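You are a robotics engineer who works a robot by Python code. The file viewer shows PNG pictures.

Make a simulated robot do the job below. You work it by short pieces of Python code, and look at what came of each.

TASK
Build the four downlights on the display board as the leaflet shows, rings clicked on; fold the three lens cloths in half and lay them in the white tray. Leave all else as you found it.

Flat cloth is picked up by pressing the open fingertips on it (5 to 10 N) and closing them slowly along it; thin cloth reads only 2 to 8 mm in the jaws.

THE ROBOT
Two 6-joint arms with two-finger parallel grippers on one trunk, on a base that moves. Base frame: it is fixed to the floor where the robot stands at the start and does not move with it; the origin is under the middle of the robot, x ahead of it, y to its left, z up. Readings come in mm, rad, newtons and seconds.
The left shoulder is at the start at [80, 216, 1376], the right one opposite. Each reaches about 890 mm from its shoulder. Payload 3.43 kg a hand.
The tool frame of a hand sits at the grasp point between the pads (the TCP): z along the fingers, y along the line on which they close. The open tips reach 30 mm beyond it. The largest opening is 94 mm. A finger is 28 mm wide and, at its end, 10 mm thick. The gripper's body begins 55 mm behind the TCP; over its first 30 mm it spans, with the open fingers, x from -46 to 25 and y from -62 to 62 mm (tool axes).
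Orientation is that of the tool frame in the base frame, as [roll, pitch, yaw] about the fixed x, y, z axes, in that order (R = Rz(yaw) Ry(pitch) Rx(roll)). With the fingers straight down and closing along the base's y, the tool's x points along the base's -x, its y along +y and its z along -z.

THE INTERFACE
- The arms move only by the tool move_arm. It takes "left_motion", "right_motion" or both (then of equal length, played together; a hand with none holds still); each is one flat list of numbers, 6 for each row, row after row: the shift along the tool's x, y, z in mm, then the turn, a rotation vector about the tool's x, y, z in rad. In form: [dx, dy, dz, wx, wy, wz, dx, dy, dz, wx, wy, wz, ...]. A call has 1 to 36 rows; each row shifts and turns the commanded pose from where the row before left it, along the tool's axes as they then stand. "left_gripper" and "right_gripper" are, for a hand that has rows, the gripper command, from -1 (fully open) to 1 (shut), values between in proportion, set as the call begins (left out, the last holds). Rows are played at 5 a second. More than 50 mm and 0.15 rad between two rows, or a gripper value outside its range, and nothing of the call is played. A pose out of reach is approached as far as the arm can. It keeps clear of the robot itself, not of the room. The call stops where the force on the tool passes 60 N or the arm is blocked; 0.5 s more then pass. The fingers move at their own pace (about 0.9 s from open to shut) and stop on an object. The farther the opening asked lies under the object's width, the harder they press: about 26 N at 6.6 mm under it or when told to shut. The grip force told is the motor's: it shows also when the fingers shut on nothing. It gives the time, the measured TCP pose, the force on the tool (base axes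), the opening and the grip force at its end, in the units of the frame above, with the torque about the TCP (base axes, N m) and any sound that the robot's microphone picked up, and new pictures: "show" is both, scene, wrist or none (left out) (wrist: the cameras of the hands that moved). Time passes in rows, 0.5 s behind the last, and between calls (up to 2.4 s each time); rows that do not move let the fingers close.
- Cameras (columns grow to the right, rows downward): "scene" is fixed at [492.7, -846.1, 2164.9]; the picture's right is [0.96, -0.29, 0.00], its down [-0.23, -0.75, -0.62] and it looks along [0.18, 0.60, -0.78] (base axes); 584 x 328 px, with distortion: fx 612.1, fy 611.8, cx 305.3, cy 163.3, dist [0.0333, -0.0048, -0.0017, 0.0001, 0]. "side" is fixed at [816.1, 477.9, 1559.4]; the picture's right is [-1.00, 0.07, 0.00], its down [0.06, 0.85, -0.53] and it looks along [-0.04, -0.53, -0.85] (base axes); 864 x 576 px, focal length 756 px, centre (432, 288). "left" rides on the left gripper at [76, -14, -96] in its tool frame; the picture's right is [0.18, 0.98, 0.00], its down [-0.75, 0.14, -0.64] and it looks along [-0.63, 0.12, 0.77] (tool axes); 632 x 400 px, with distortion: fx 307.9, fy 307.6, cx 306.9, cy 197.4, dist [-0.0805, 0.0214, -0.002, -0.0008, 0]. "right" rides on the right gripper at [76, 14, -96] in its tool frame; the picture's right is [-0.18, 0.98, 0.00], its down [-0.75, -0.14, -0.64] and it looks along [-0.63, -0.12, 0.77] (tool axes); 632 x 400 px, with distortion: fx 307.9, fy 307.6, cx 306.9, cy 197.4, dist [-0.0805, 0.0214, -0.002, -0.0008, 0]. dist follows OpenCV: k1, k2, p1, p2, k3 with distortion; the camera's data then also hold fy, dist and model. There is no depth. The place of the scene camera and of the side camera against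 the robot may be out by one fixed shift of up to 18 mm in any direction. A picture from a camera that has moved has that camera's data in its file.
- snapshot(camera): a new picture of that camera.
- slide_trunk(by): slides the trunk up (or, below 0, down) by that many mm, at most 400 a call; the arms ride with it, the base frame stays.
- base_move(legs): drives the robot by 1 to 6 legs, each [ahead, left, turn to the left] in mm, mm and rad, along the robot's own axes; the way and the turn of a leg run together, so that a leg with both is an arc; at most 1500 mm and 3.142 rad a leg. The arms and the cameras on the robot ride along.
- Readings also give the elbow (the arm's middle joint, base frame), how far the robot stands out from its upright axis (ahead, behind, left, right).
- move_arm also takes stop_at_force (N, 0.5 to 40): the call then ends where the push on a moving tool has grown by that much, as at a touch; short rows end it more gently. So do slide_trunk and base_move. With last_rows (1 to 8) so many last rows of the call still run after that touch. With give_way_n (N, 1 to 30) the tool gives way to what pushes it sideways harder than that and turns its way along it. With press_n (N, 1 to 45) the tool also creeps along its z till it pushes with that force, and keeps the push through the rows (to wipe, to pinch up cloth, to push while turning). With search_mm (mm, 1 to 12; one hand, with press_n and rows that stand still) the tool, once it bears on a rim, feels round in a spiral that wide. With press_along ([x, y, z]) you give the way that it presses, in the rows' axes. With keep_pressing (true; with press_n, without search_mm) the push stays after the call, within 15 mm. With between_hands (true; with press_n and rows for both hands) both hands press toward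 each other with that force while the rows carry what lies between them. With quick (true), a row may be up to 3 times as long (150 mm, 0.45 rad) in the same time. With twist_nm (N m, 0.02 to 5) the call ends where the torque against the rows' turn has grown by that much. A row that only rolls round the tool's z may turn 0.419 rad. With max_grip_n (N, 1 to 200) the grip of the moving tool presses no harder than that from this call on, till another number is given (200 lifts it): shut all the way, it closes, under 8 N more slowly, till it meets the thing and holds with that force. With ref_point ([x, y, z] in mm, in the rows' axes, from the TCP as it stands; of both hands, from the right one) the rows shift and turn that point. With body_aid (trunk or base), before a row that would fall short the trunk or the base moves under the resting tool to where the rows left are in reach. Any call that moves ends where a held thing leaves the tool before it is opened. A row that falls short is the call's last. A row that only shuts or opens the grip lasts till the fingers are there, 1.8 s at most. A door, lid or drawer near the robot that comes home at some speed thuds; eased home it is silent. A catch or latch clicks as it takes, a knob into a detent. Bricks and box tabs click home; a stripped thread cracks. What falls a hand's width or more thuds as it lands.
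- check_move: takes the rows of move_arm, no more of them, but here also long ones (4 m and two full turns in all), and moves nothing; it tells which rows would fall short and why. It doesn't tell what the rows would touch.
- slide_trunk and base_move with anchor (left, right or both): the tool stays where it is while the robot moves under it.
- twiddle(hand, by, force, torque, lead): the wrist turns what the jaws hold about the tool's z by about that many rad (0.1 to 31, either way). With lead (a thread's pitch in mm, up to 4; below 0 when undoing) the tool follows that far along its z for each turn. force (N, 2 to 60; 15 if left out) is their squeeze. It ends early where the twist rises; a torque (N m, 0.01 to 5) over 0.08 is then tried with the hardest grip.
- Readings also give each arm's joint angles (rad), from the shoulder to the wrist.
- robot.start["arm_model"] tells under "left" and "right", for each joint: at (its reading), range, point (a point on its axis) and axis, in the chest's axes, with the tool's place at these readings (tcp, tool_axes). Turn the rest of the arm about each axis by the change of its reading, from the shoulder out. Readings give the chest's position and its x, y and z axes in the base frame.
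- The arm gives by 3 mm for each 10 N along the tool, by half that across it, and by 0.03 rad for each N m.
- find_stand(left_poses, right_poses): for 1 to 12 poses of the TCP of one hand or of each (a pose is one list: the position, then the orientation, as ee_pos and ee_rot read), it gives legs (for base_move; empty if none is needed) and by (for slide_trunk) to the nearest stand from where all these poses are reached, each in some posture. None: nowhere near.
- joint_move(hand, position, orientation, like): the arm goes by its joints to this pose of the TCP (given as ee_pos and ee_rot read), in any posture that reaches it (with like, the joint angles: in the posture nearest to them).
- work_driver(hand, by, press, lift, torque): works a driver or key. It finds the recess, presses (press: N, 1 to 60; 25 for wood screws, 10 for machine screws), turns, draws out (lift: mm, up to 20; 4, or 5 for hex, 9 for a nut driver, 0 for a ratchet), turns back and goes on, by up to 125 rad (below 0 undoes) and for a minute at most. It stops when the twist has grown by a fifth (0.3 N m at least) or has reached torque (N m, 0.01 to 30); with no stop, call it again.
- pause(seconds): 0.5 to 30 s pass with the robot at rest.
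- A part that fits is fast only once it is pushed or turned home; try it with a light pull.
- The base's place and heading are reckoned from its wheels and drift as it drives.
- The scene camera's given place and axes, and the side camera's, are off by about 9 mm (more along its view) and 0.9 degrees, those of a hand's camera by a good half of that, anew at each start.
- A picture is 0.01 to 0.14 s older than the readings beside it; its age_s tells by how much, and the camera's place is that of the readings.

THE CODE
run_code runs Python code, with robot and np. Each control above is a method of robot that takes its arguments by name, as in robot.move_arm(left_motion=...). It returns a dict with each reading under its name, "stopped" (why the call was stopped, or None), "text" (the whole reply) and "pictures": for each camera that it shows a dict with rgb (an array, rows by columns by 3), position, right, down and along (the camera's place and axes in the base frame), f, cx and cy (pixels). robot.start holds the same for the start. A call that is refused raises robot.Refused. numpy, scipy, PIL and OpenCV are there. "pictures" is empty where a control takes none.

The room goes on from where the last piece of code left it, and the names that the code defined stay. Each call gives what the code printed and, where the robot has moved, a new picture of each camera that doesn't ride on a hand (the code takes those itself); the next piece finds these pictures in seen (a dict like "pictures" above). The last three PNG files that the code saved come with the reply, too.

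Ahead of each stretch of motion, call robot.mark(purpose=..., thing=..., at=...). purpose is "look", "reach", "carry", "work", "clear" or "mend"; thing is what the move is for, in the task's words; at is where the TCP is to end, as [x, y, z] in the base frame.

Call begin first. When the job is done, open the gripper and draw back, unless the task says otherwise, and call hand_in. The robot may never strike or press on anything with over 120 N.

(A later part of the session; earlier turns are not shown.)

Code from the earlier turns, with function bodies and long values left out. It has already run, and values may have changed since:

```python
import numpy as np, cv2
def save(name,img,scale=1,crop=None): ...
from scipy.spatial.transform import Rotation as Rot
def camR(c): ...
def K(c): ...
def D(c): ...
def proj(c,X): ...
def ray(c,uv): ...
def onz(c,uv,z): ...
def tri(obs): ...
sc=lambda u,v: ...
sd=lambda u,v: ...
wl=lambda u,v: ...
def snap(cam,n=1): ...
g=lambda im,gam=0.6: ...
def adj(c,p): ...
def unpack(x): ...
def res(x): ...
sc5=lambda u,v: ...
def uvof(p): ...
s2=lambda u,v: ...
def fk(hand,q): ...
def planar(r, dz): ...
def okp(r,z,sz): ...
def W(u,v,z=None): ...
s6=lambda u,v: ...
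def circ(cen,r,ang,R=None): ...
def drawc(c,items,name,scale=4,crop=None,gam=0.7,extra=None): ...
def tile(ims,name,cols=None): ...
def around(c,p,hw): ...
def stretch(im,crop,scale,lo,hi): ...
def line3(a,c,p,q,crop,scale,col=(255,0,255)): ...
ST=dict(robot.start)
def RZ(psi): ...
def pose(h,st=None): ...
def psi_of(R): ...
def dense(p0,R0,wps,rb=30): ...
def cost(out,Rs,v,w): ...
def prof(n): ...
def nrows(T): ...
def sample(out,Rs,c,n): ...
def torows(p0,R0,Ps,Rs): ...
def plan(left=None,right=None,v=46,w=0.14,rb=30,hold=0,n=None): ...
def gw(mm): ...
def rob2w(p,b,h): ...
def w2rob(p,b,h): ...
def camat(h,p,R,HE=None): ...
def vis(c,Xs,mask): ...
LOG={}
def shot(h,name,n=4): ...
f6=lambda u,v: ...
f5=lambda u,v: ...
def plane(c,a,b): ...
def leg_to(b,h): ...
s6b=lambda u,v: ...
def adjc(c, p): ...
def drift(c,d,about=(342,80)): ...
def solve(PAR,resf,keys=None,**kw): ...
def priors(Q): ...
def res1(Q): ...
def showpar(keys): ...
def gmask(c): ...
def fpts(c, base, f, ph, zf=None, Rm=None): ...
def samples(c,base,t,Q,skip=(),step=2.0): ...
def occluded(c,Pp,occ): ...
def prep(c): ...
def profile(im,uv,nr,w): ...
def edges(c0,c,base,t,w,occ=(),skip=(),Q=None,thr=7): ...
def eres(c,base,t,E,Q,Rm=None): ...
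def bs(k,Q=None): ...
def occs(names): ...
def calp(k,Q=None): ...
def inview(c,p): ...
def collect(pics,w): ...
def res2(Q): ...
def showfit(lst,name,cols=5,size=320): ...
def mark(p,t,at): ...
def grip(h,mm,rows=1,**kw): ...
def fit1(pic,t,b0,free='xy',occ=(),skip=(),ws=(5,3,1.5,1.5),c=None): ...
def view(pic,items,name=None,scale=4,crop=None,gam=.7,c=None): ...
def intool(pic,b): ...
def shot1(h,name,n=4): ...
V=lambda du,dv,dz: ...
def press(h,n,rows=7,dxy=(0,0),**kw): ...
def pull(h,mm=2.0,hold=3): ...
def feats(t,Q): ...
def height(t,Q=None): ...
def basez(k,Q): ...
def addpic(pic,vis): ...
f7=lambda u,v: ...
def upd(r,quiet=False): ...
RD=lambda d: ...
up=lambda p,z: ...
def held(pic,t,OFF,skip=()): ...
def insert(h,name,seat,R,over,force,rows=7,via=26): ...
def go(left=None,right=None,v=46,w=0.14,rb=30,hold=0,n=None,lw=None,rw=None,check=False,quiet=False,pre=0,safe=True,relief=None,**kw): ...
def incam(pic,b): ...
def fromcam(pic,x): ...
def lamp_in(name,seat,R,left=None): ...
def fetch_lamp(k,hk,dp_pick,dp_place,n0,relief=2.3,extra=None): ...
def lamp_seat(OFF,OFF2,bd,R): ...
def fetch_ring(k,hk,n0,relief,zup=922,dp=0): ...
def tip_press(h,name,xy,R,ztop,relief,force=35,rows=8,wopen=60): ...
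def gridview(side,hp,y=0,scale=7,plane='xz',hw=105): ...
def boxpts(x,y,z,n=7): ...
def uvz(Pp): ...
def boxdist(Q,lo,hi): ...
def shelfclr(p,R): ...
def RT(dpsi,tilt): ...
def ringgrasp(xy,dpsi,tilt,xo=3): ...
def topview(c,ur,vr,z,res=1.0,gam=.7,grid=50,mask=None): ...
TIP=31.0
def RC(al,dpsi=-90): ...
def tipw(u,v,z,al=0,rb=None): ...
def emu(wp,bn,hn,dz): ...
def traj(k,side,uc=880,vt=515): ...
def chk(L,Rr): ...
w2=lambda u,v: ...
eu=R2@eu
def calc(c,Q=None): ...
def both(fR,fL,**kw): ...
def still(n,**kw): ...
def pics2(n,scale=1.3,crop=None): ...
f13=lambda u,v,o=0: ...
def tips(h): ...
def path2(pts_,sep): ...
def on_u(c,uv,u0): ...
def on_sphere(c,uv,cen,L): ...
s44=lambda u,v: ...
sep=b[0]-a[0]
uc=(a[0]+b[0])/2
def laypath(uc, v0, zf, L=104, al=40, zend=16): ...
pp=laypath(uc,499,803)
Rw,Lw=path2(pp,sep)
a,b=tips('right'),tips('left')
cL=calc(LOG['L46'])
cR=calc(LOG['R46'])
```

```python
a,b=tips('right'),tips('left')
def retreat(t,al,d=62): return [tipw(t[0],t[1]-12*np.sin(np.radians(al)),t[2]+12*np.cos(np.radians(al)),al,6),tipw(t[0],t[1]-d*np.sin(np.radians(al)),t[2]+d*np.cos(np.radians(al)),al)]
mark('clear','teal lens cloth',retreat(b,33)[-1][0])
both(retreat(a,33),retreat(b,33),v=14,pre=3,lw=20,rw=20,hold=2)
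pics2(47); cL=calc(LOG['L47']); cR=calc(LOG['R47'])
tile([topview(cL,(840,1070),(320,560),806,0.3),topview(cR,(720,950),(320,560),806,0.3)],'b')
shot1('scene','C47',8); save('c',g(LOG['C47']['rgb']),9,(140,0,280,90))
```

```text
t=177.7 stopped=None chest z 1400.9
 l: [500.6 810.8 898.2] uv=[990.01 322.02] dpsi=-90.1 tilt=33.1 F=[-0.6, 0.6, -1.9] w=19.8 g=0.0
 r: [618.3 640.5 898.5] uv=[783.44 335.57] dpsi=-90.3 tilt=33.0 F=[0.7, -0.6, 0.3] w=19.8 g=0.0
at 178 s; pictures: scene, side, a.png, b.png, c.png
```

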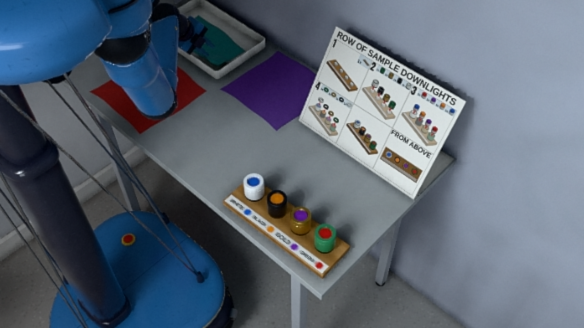

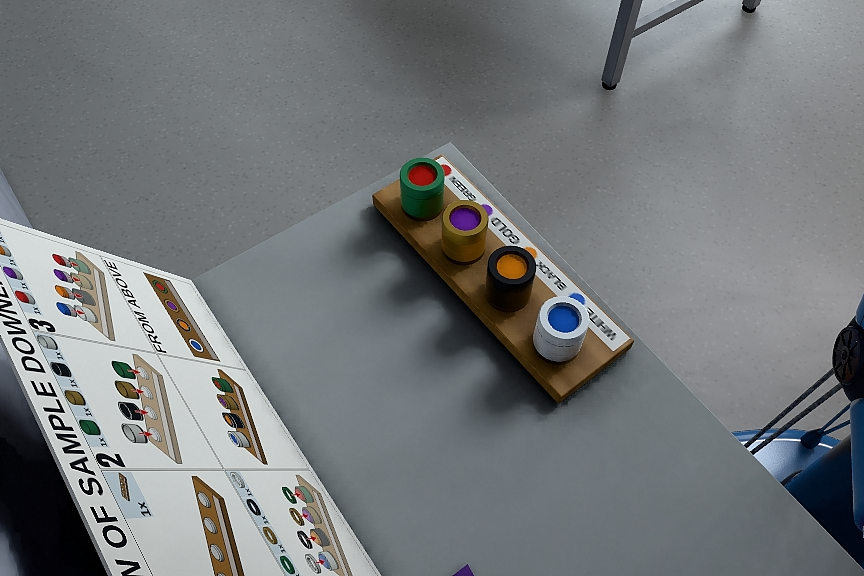

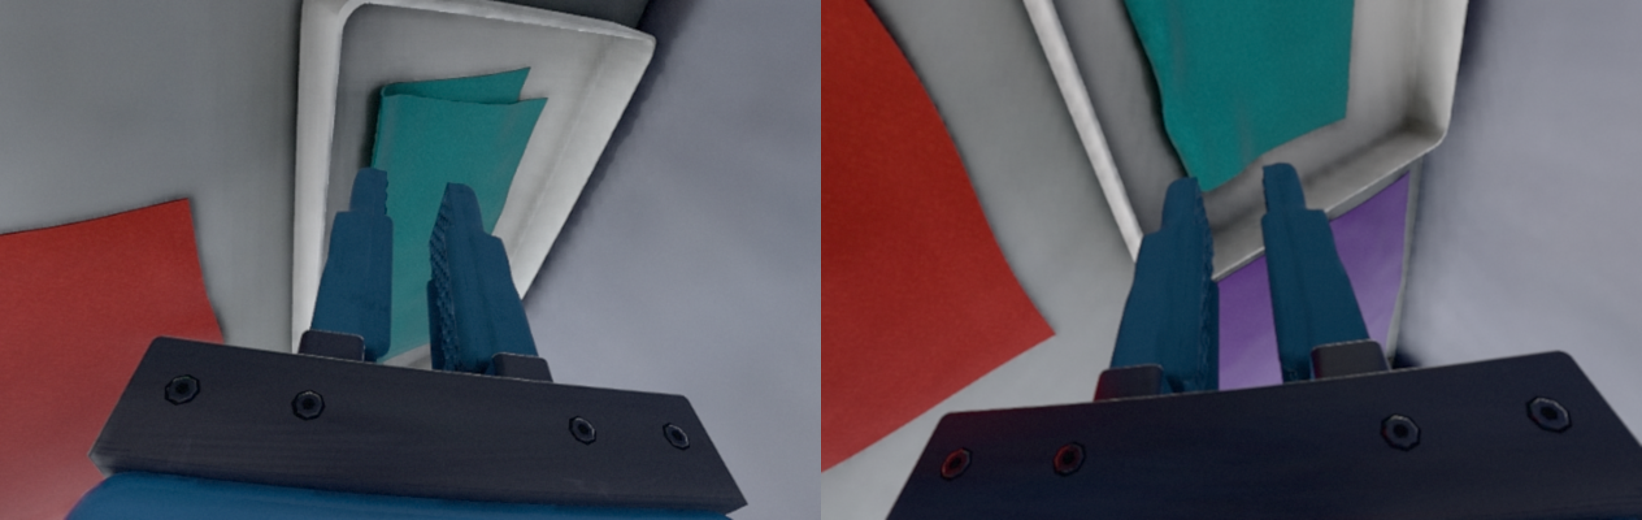

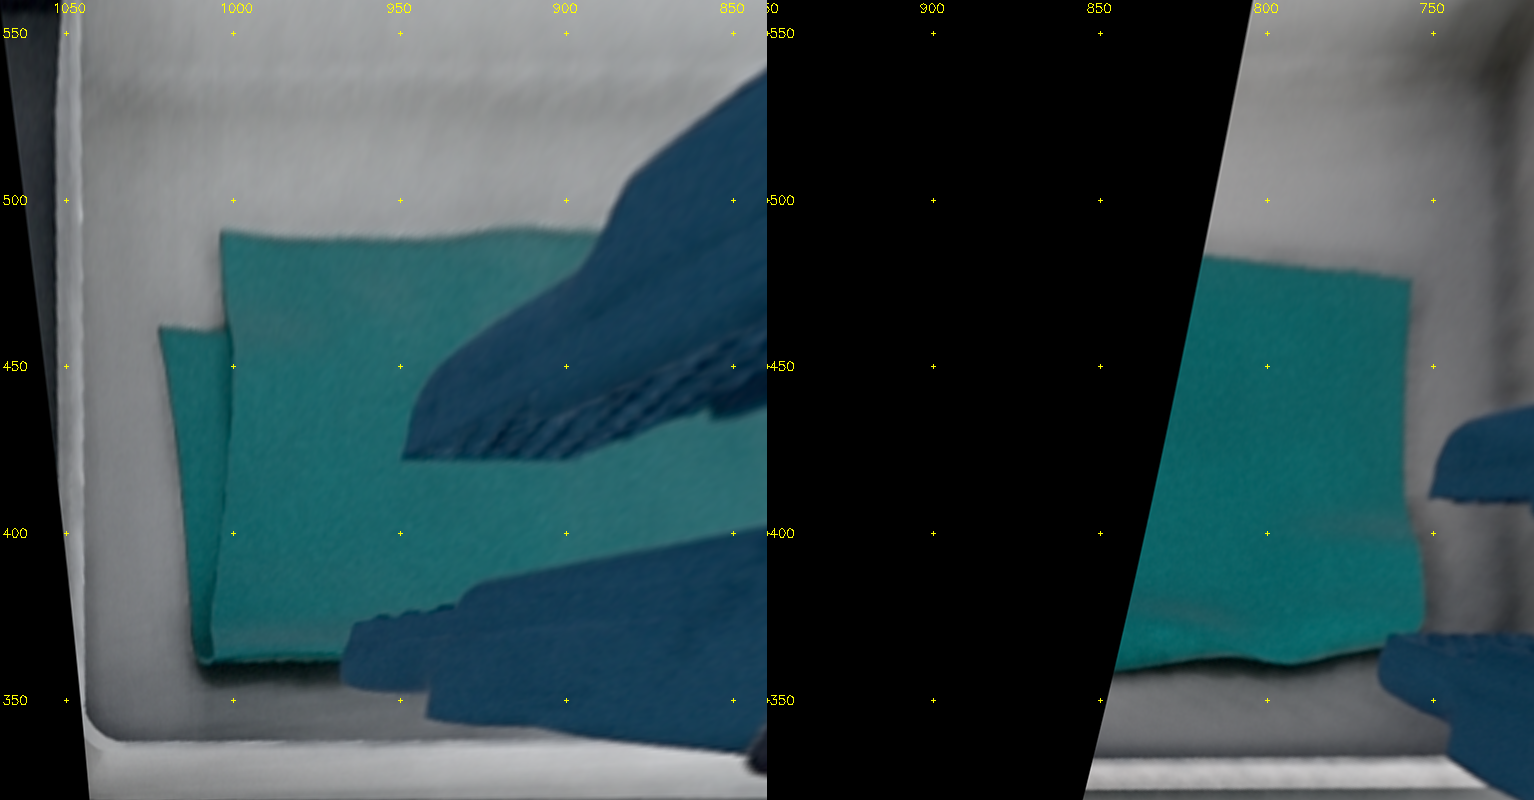

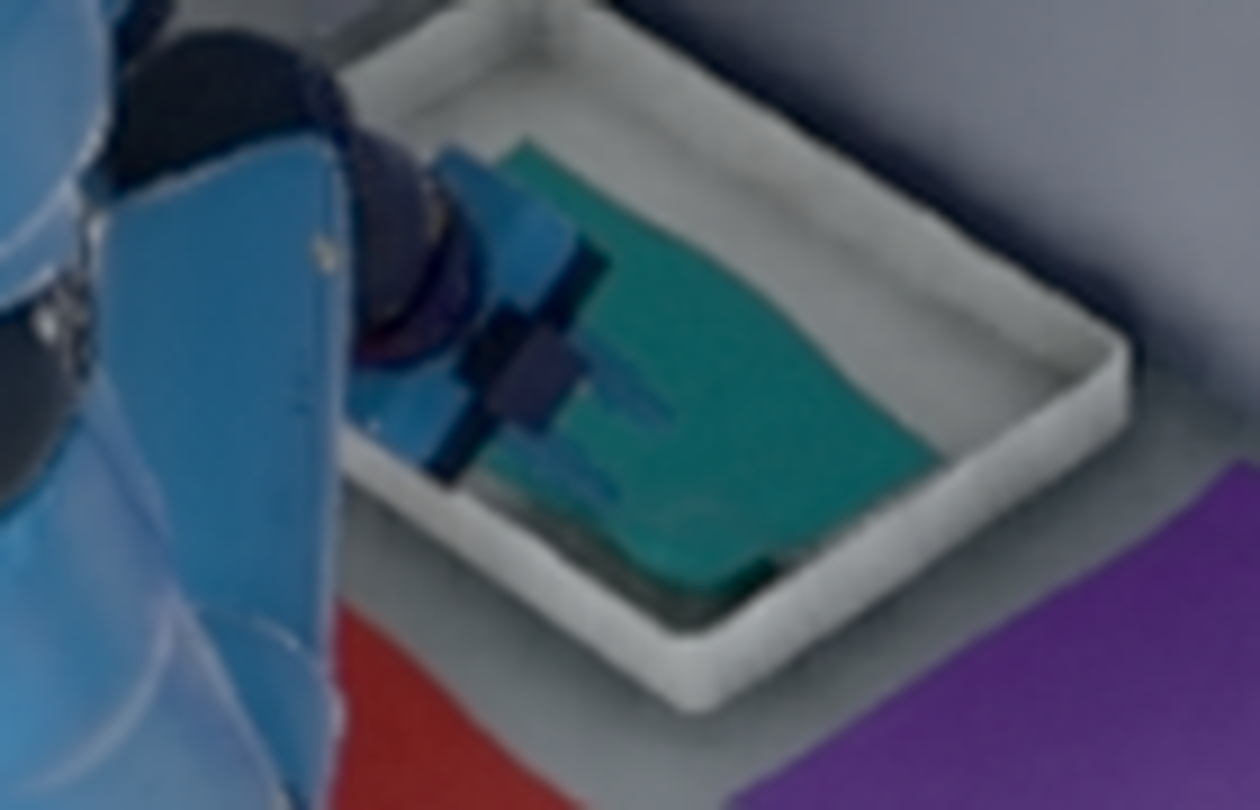

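```python
c6=calc(LOG['L46']); c7=calc(LOG['L47']); cS=calc(LOG['C47'])
for nm,p6,p7 in(('lower',f13(565,101),f13(530,67)),('upper',f13(583,135),f13(547,98))):
    q,e=tri([(c6,p6),(c7,p7)]); print(nm,uvof(q),q[2],e)
s47=lambda u,v:((u+.5)/9-.5+140,(v+.5)/9-.5)
q,e=tri([(c7,f13(547,98)),(cS,s47(528,138))]); print('upper by scene',uvof(q),q[2],e)
save('a',g(LOG['L47']['rgb'],.6),9,(275,35,435,150))
def tipR(u,v,z,R,rb=None):
    w=(W(u,v,z)-TIP*R[:,2],R); return w if rb is None else w+(rb,)
x,y,hh=ST['robot x, y, heading']; b_=np.array([x,y])
SL=rob2w([80,216,0],b_,hh)[:2]; SR=rob2w([80,-216,0],b_,hh)[:2]; print(uvof(SL),uvof(SR),np.linalg.norm(W(976,481)-SL))
for dz in(0,25,35):
    print(dz,chk([tipR(976,481,880,RD(0)),tipR(976,481,800+dz,RD(0))],[tipw(732,144,890),tipw(732,144,890)]))
```

```text
lower [1022.72  462.05] 805.7845223279008 [np.float64(0.3902506275343015), np.float64(0.3902506275344481)]
upper [1005.34  486.32] 808.7557509411115 [np.float64(0.7081151833402171), np.float64(0.7081151833404696)]
upper by scene [1004.15  488.11] 807.2052603632433 [np.float64(0.019839129600473893), np.float64(0.019839129600586522)]
[ 867.5  -103.71] [435.52 -99.07] 594.6869689836388
0 left hand would fall short: row 2 (row 2: the arm is stretched; short by 23.0 mm and 0.0 rad; the last pose is in reach with the trunk moved by -150.0 mm; with body_aid the robot looks for a place from which the rows are in reach)
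25 every row is in reach
35 every row is in reach
at 178 s; pictures: scene, side, a.png
```

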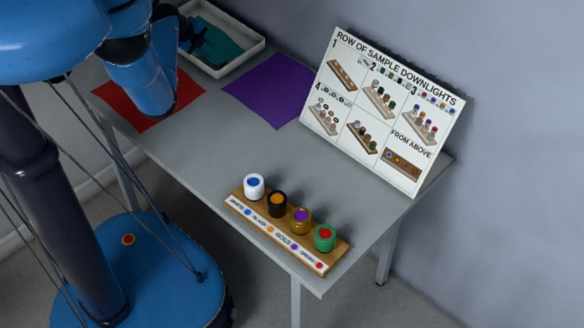

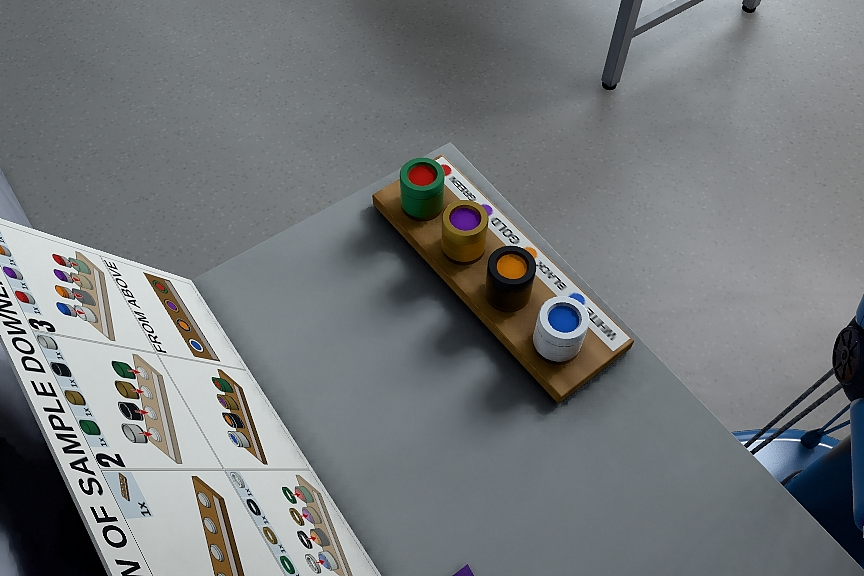

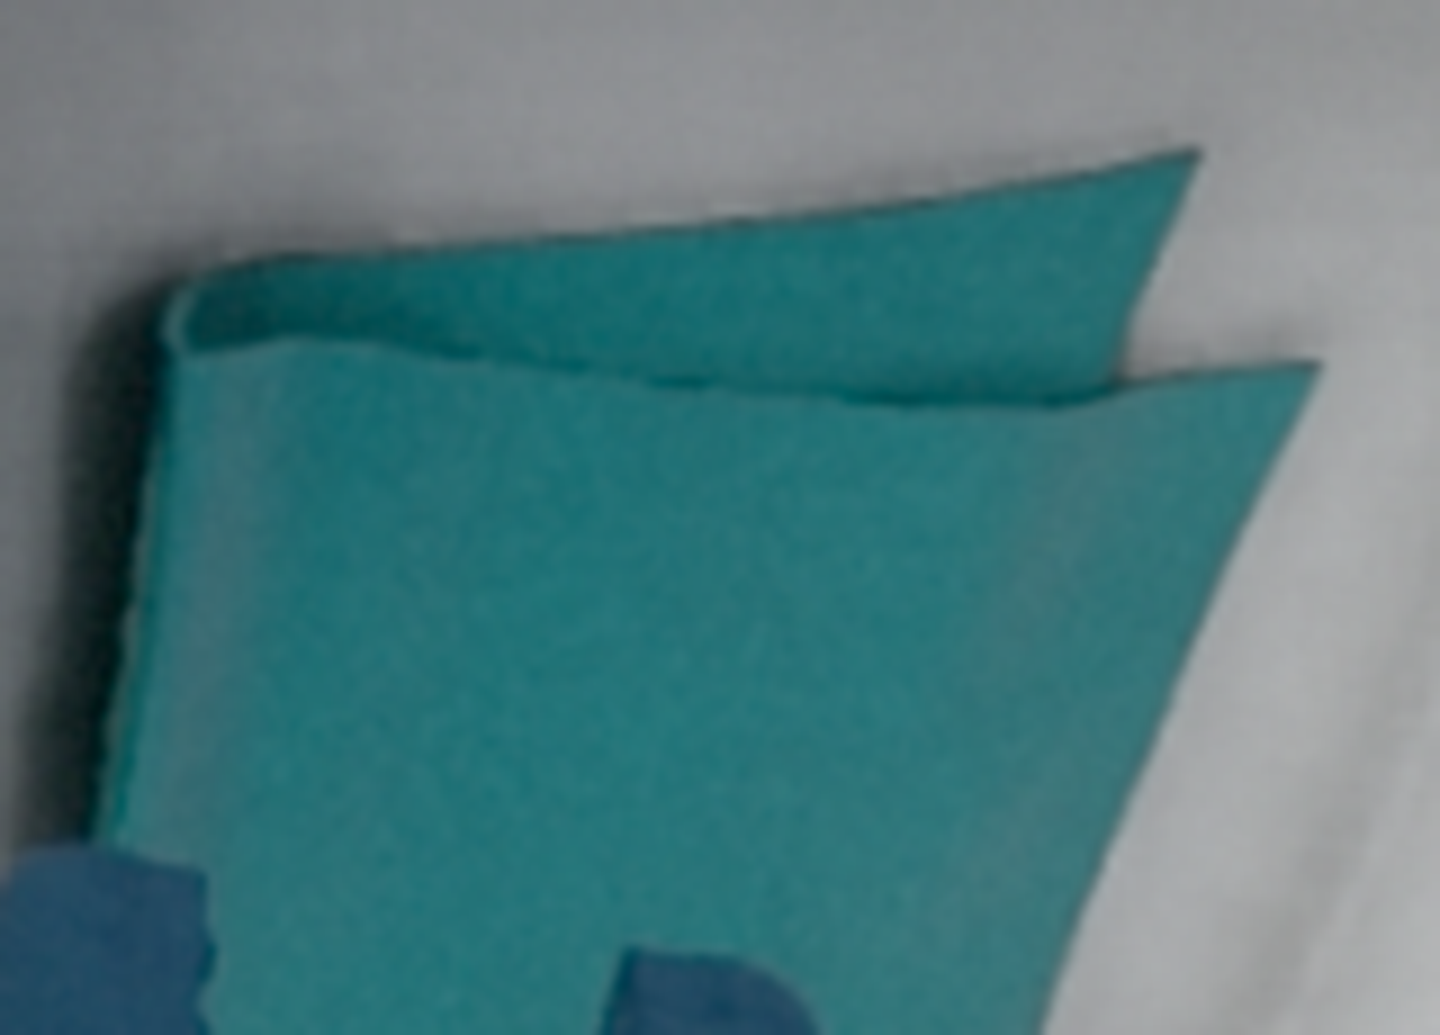

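```python
s=shot1('side','S48'); sc=shot1('scene','C48'); a=shot1('left','L48'); b=shot1('right','R48')
tile([drawc(s,[],None,1.3,None,.7)],'s')
tile([drawc(a,[],None,1.3,None,.7),drawc(b,[],None,1.3,None,.7)],'a')
tile([drawc(sc,[],None,2.2,None,.7)],'c')
print(tips('left'),tips('right'))
```

```text
[989.97 338.95 872.23] [783.48 352.44 872.5 ]
at 178 s; pictures: s.png, a.png, c.png
```

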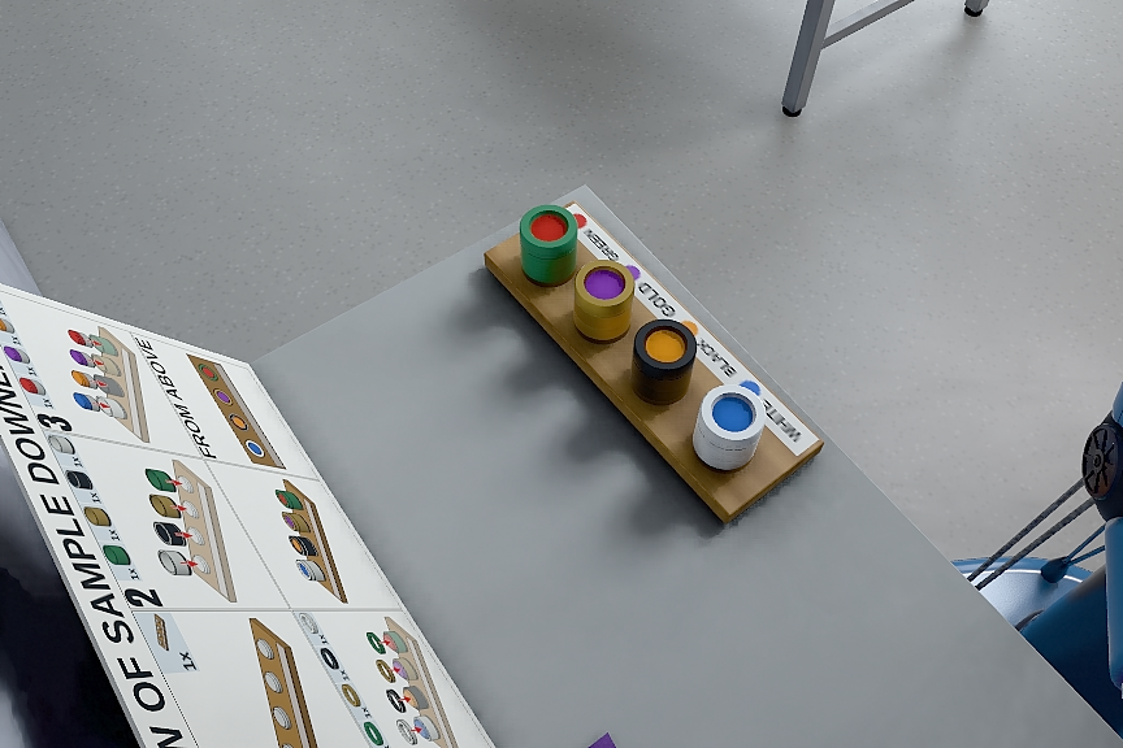

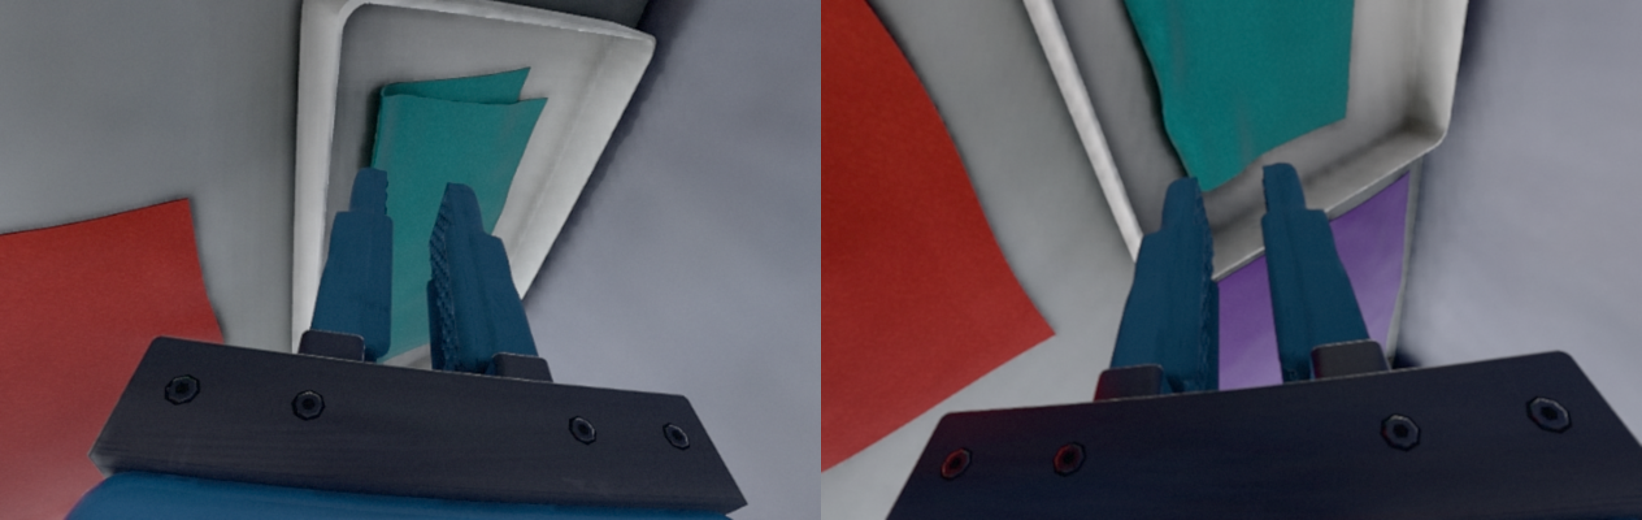

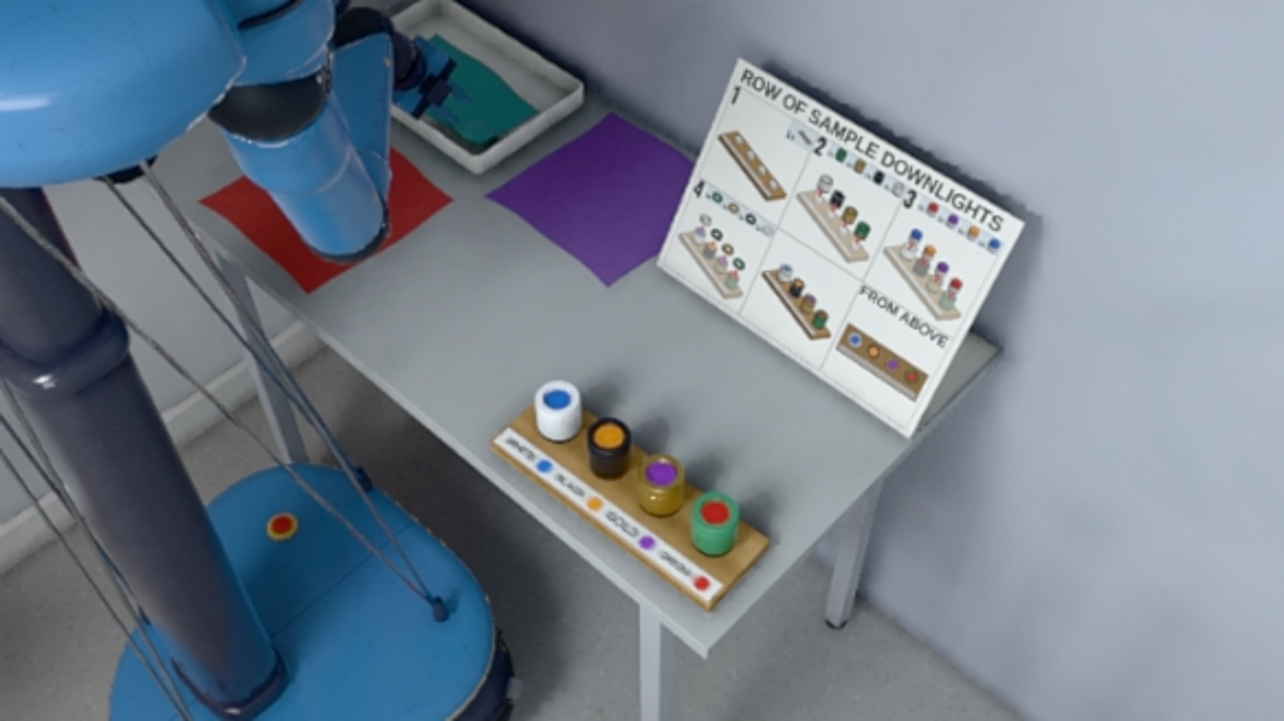

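```python
A=calc(LOG['L48']); B=calc(LOG['R48'])
tile([topview(A,(720,1070),(310,560),807,0.45),topview(B,(720,1070),(310,560),807,0.45)],'t')
drawc(LOG['L48'],[],'z',5,(260,20,460,200))
```

```text
at 178 s; pictures: t.png, z.png
```

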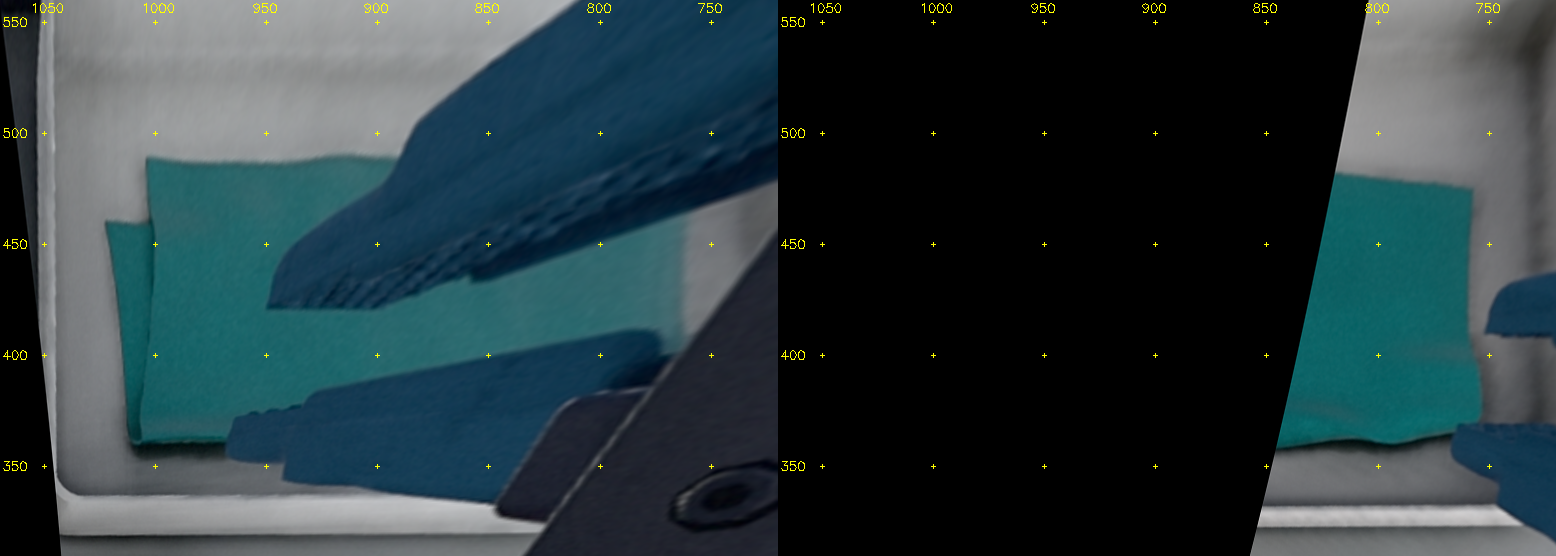

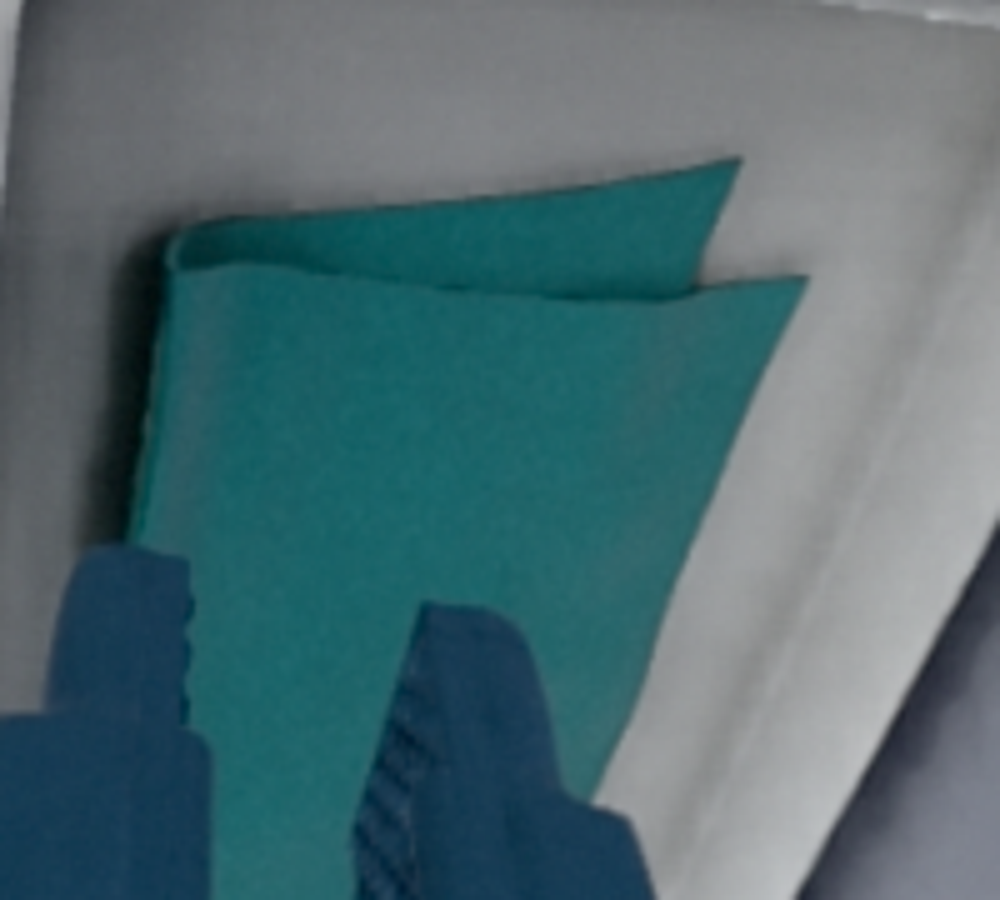

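```python
Lw=[tipR(980,420,886,RT(-45,14) if False else Rot.from_matrix(pose('left')[1]).as_matrix()@Rot.from_rotvec(0.55*Rot.from_matrix(pose('left')[1].T@RD(0)).as_rotvec()).as_matrix(),40),tipR(970,481,880,RD(0))]
go(left=Lw,check=True)
for w_ in Lw: print(shelfclr(w_[0],w_[1]))
```

```text
{'left_motion': 14} every row is in reach
218.88040730382994
307.43129313718214
at 178 s; pictures: scene, side
```

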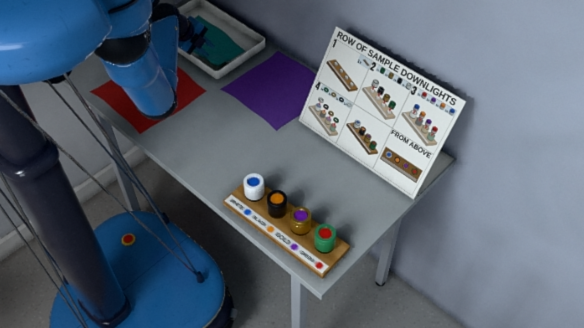

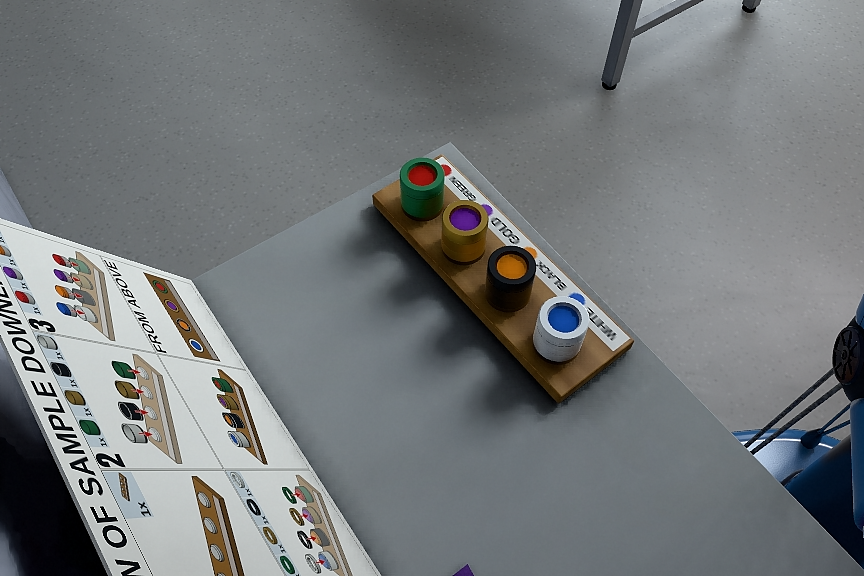

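```python
mark('mend','teal lens cloth',tipR(970,481,803,RD(0))[0])
go(left=Lw,lw=44)
r=upd(robot.slide_trunk(by=-35,anchor='right'))
print(tips('left'),tips('right'))
pics2(49)
A=calc(LOG['L49']); tile([topview(A,(860,1070),(310,560),807,0.35)],'t')
```

```text
t=180.9 stopped=None chest z 1400.9
 l: [647.  875.1 911.2] uv=[970.   480.66] dpsi=0.3 tilt=0.1 F=[1.4, -0.4, 0.6] w=43.9 g=0.0
 r: [618.2 640.3 898.4] uv=[783.32 335.38] dpsi=-90.3 tilt=33.1 F=[0.7, -0.7, 0.4] w=19.8 g=0.1
t=182.1 stopped=None chest z 1365.2
 l: [647.1 875.5 875.8] uv=[970.3  480.96] dpsi=0.2 tilt=0.1 F=[1.1, -1.8, -0.4] w=43.9 g=0.0
 r: [618.6 640.4 899. ] uv=[783.2  335.77] dpsi=-90.3 tilt=33.1 F=[-0.4, 0.1, 0.0] w=19.8 g=0.1
[970.35 480.96 844.8 ] [783.24 352.7  873.03]
at 182 s; pictures: scene, side, a.png, t.png
```

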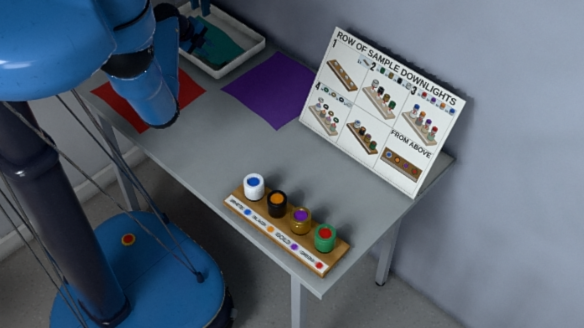

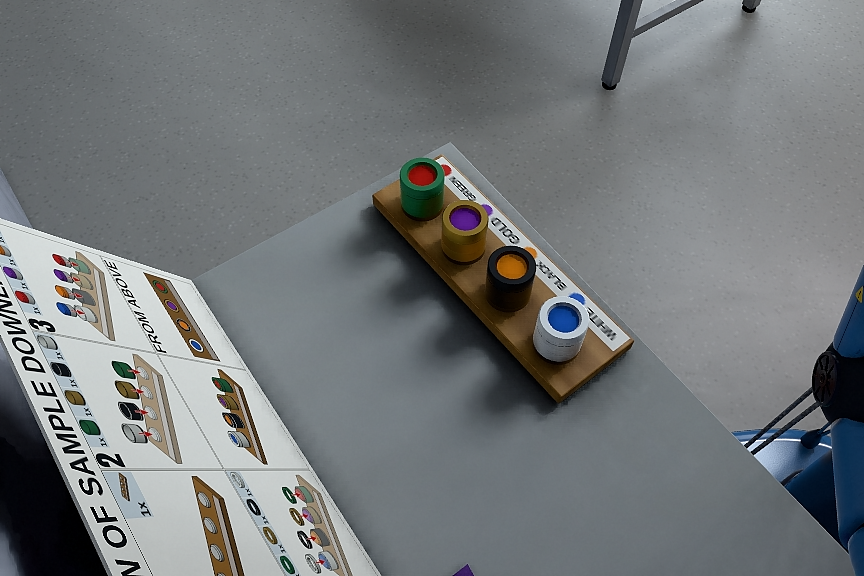

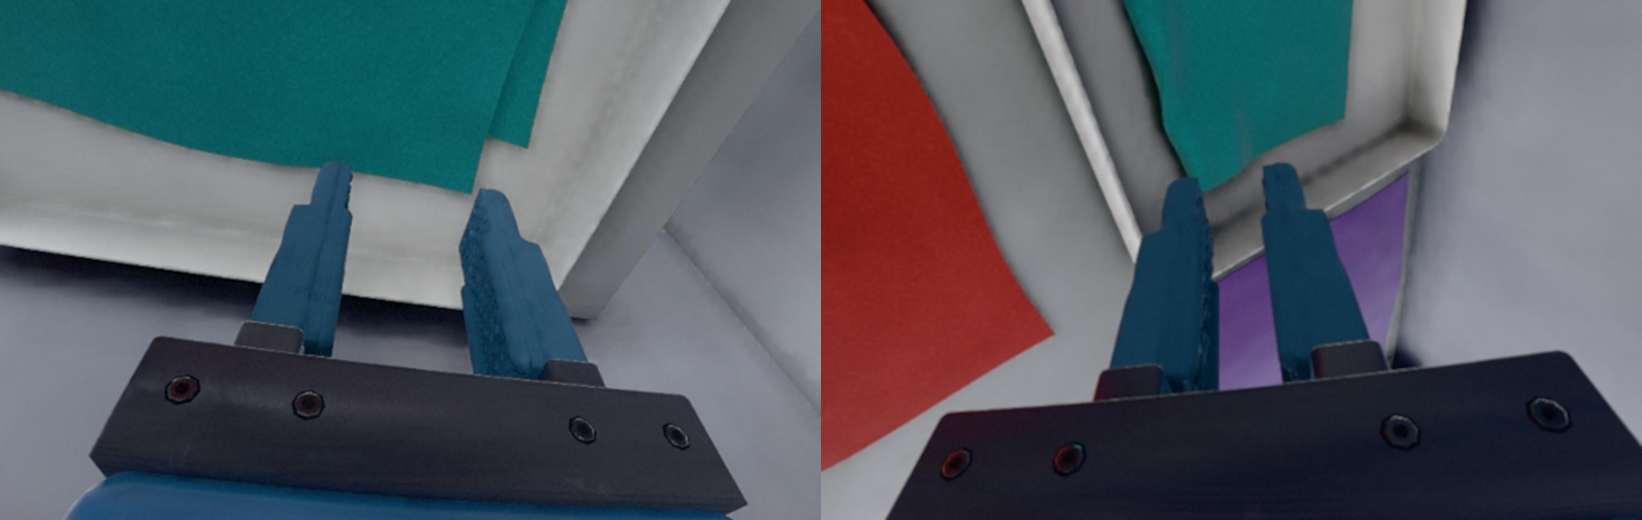

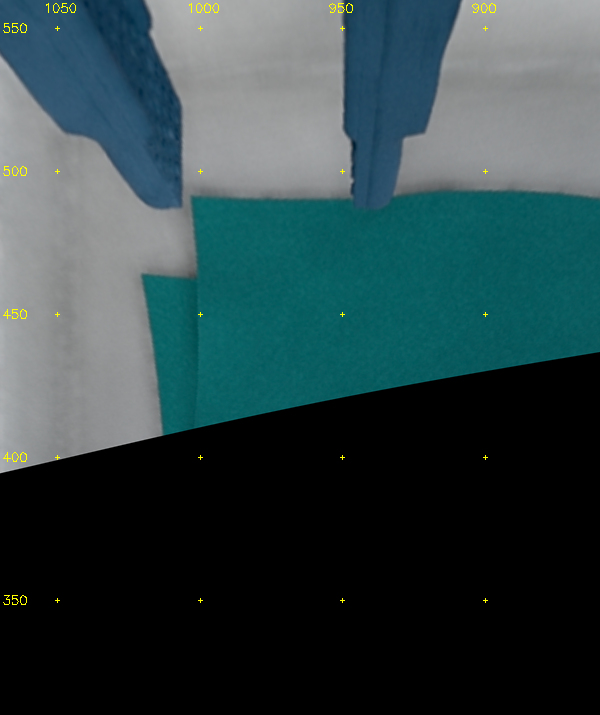

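```python
go(left=[tipR(969.5,482,810,RD(0))],v=18)
press('left',8,rows=7)
print(tips('left'))
a=shot1('left','L50'); drawc(a,[],'a',2.2,None,.7)
```

```text
t=183.5 stopped=None chest z 1365.2
 l: [647.5 874.8 840.6] uv=[969.49 480.94] dpsi=0.2 tilt=0.1 F=[-0.1, -1.5, 1.3] w=43.9 g=0.1
 r: [618.4 640.3 898.4] uv=[783.21 335.55] dpsi=-90.3 tilt=33.1 F=[-0.4, 0.1, 0.1] w=19.8 g=0.1
t=185.0 stopped=None chest z 1365.3
 l: [648.7 875.2 835.4] uv=[969.22 482.17] dpsi=0.1 tilt=0.1 F=[0.8, -1.6, 7.5] w=43.9 g=0.1
 r: [618.  639.5 898.7] uv=[782.73 334.8 ] dpsi=-90.3 tilt=33.1 F=[-0.8, 0.0, 0.6] w=19.8 g=0.0
[969.27 482.24 804.4 ]
at 185 s; pictures: scene, side, a.png
```

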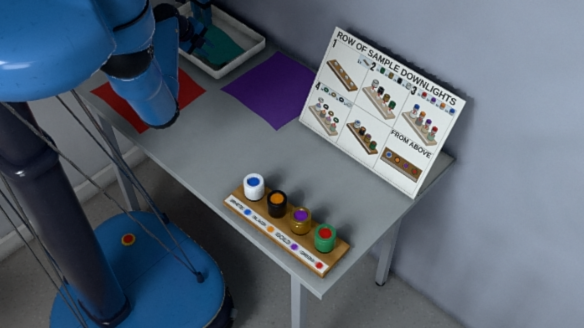

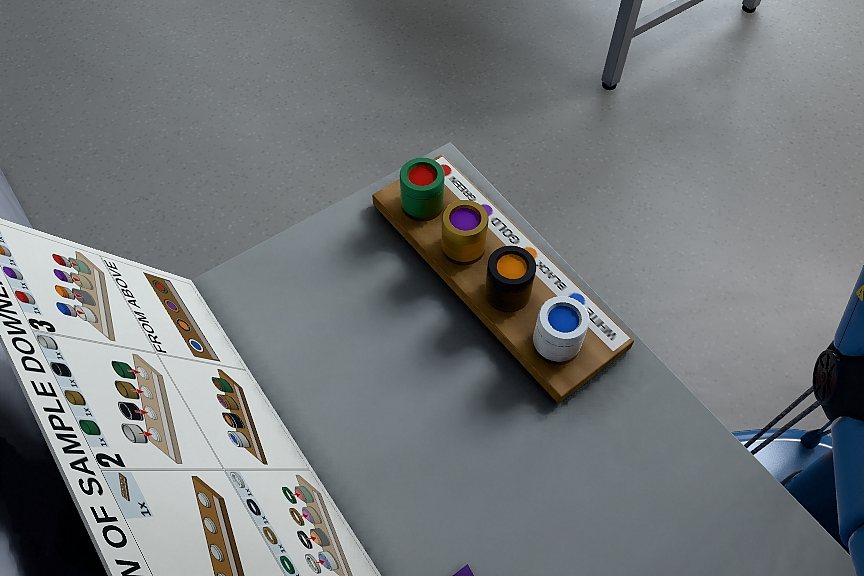

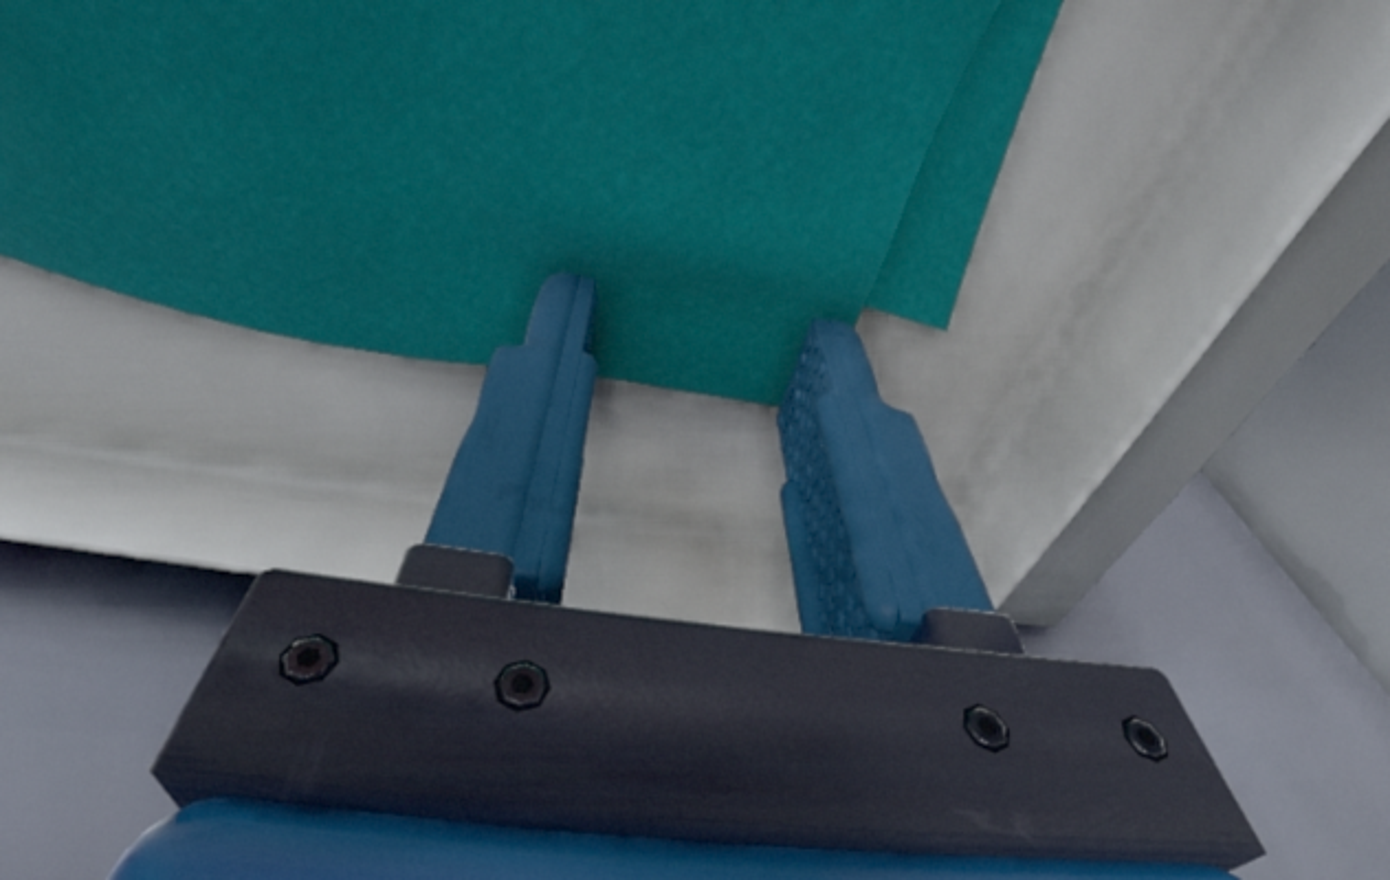

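```python
p,R_=pose('left'); d=R_.T@np.r_[-2*eu,0]
rows=[0.]*6+([float(x) for x in d]+[0.]*3)*4+[0.]*6*3
r=upd(robot.move_arm(left_motion=rows,left_gripper=1,press_n=8,max_grip_n=25))
print(tips('left'))
pics2(51)
```

```text
t=191.6 stopped=None chest z 1365.3
 l: [652.6 869.1 835.7] uv=[961.98 482.39] dpsi=0.1 tilt=0.4 F=[-1.5, 2.0, 8.3] w=7.3 g=8.7
 r: [617.8 639.6 899.1] uv=[782.92 334.68] dpsi=-90.3 tilt=33.1 F=[-0.6, 0.4, 0.9] w=19.8 g=0.1
[962.09 482.54 804.7 ]
at 192 s; pictures: scene, side, a.png
```

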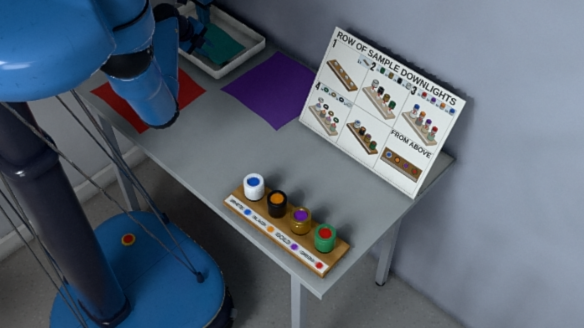

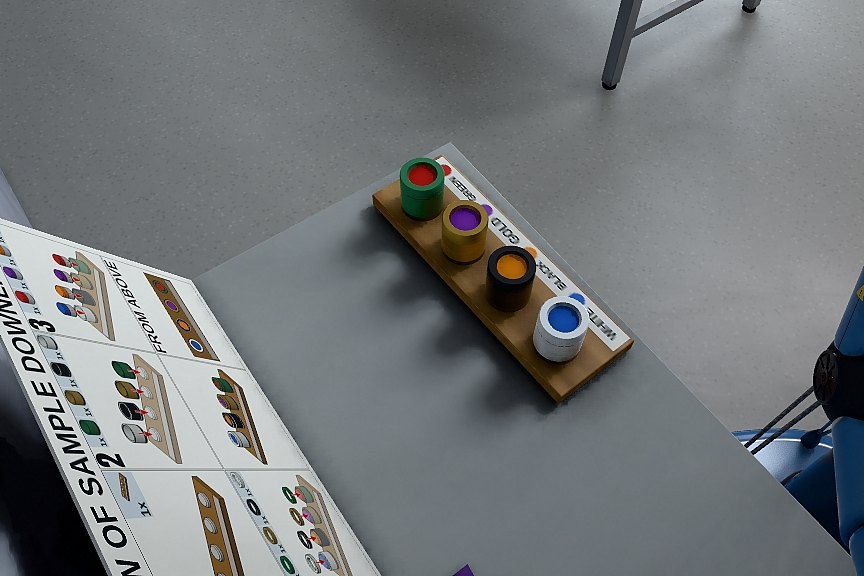

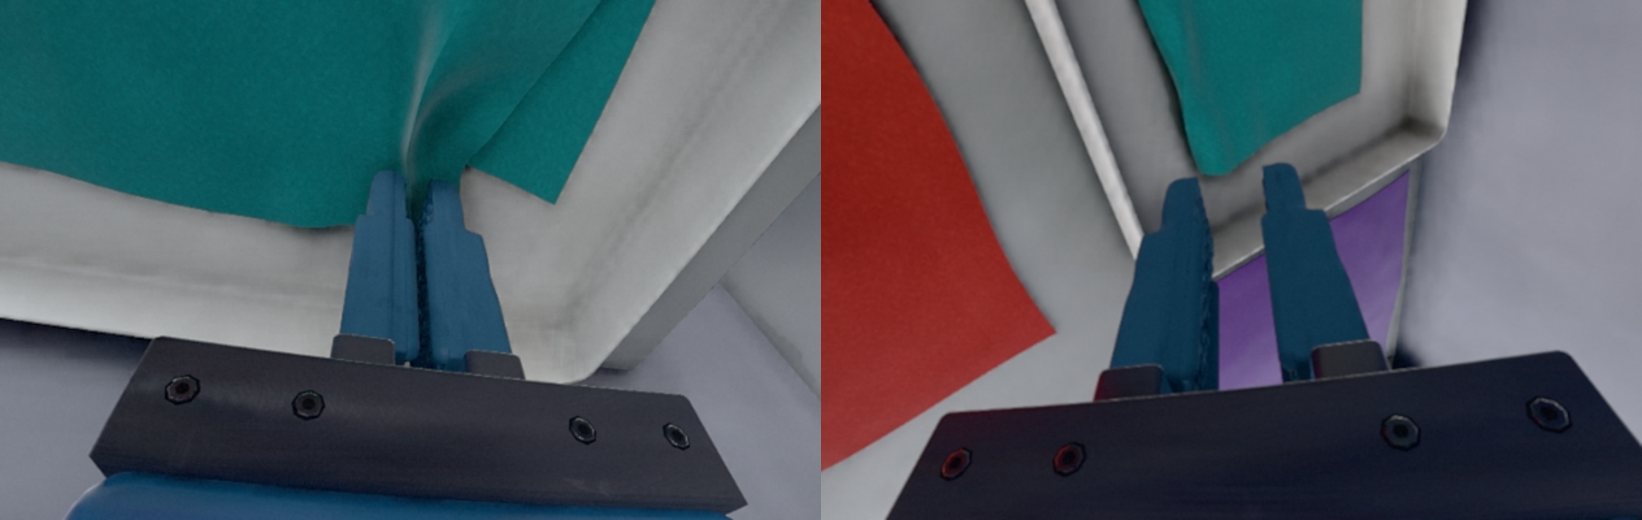

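```python
A=calc(LOG['L51']); B=calc(LOG['R51'])
tile([topview(A,(820,1070),(310,560),806,0.4),topview(B,(720,970),(310,560),807,0.4)],'t')
for nm,c,px,z in(('lower corner',A,f13(556,204),806),('lower edge at upper',A,f13(470,167),806),('right corner',B,f13(1360,93,821),808),('right corner before',calc(LOG['R49']),f13(1344,119,821),808)):
    print(nm,uvof(onz(c,px,z)))
```

```text
lower corner [1014.65  469.55]
lower edge at upper [978.84 461.58]
right corner [768.04 486.84]
right corner before [756.91 473.62]
at 192 s; pictures: t.png
```

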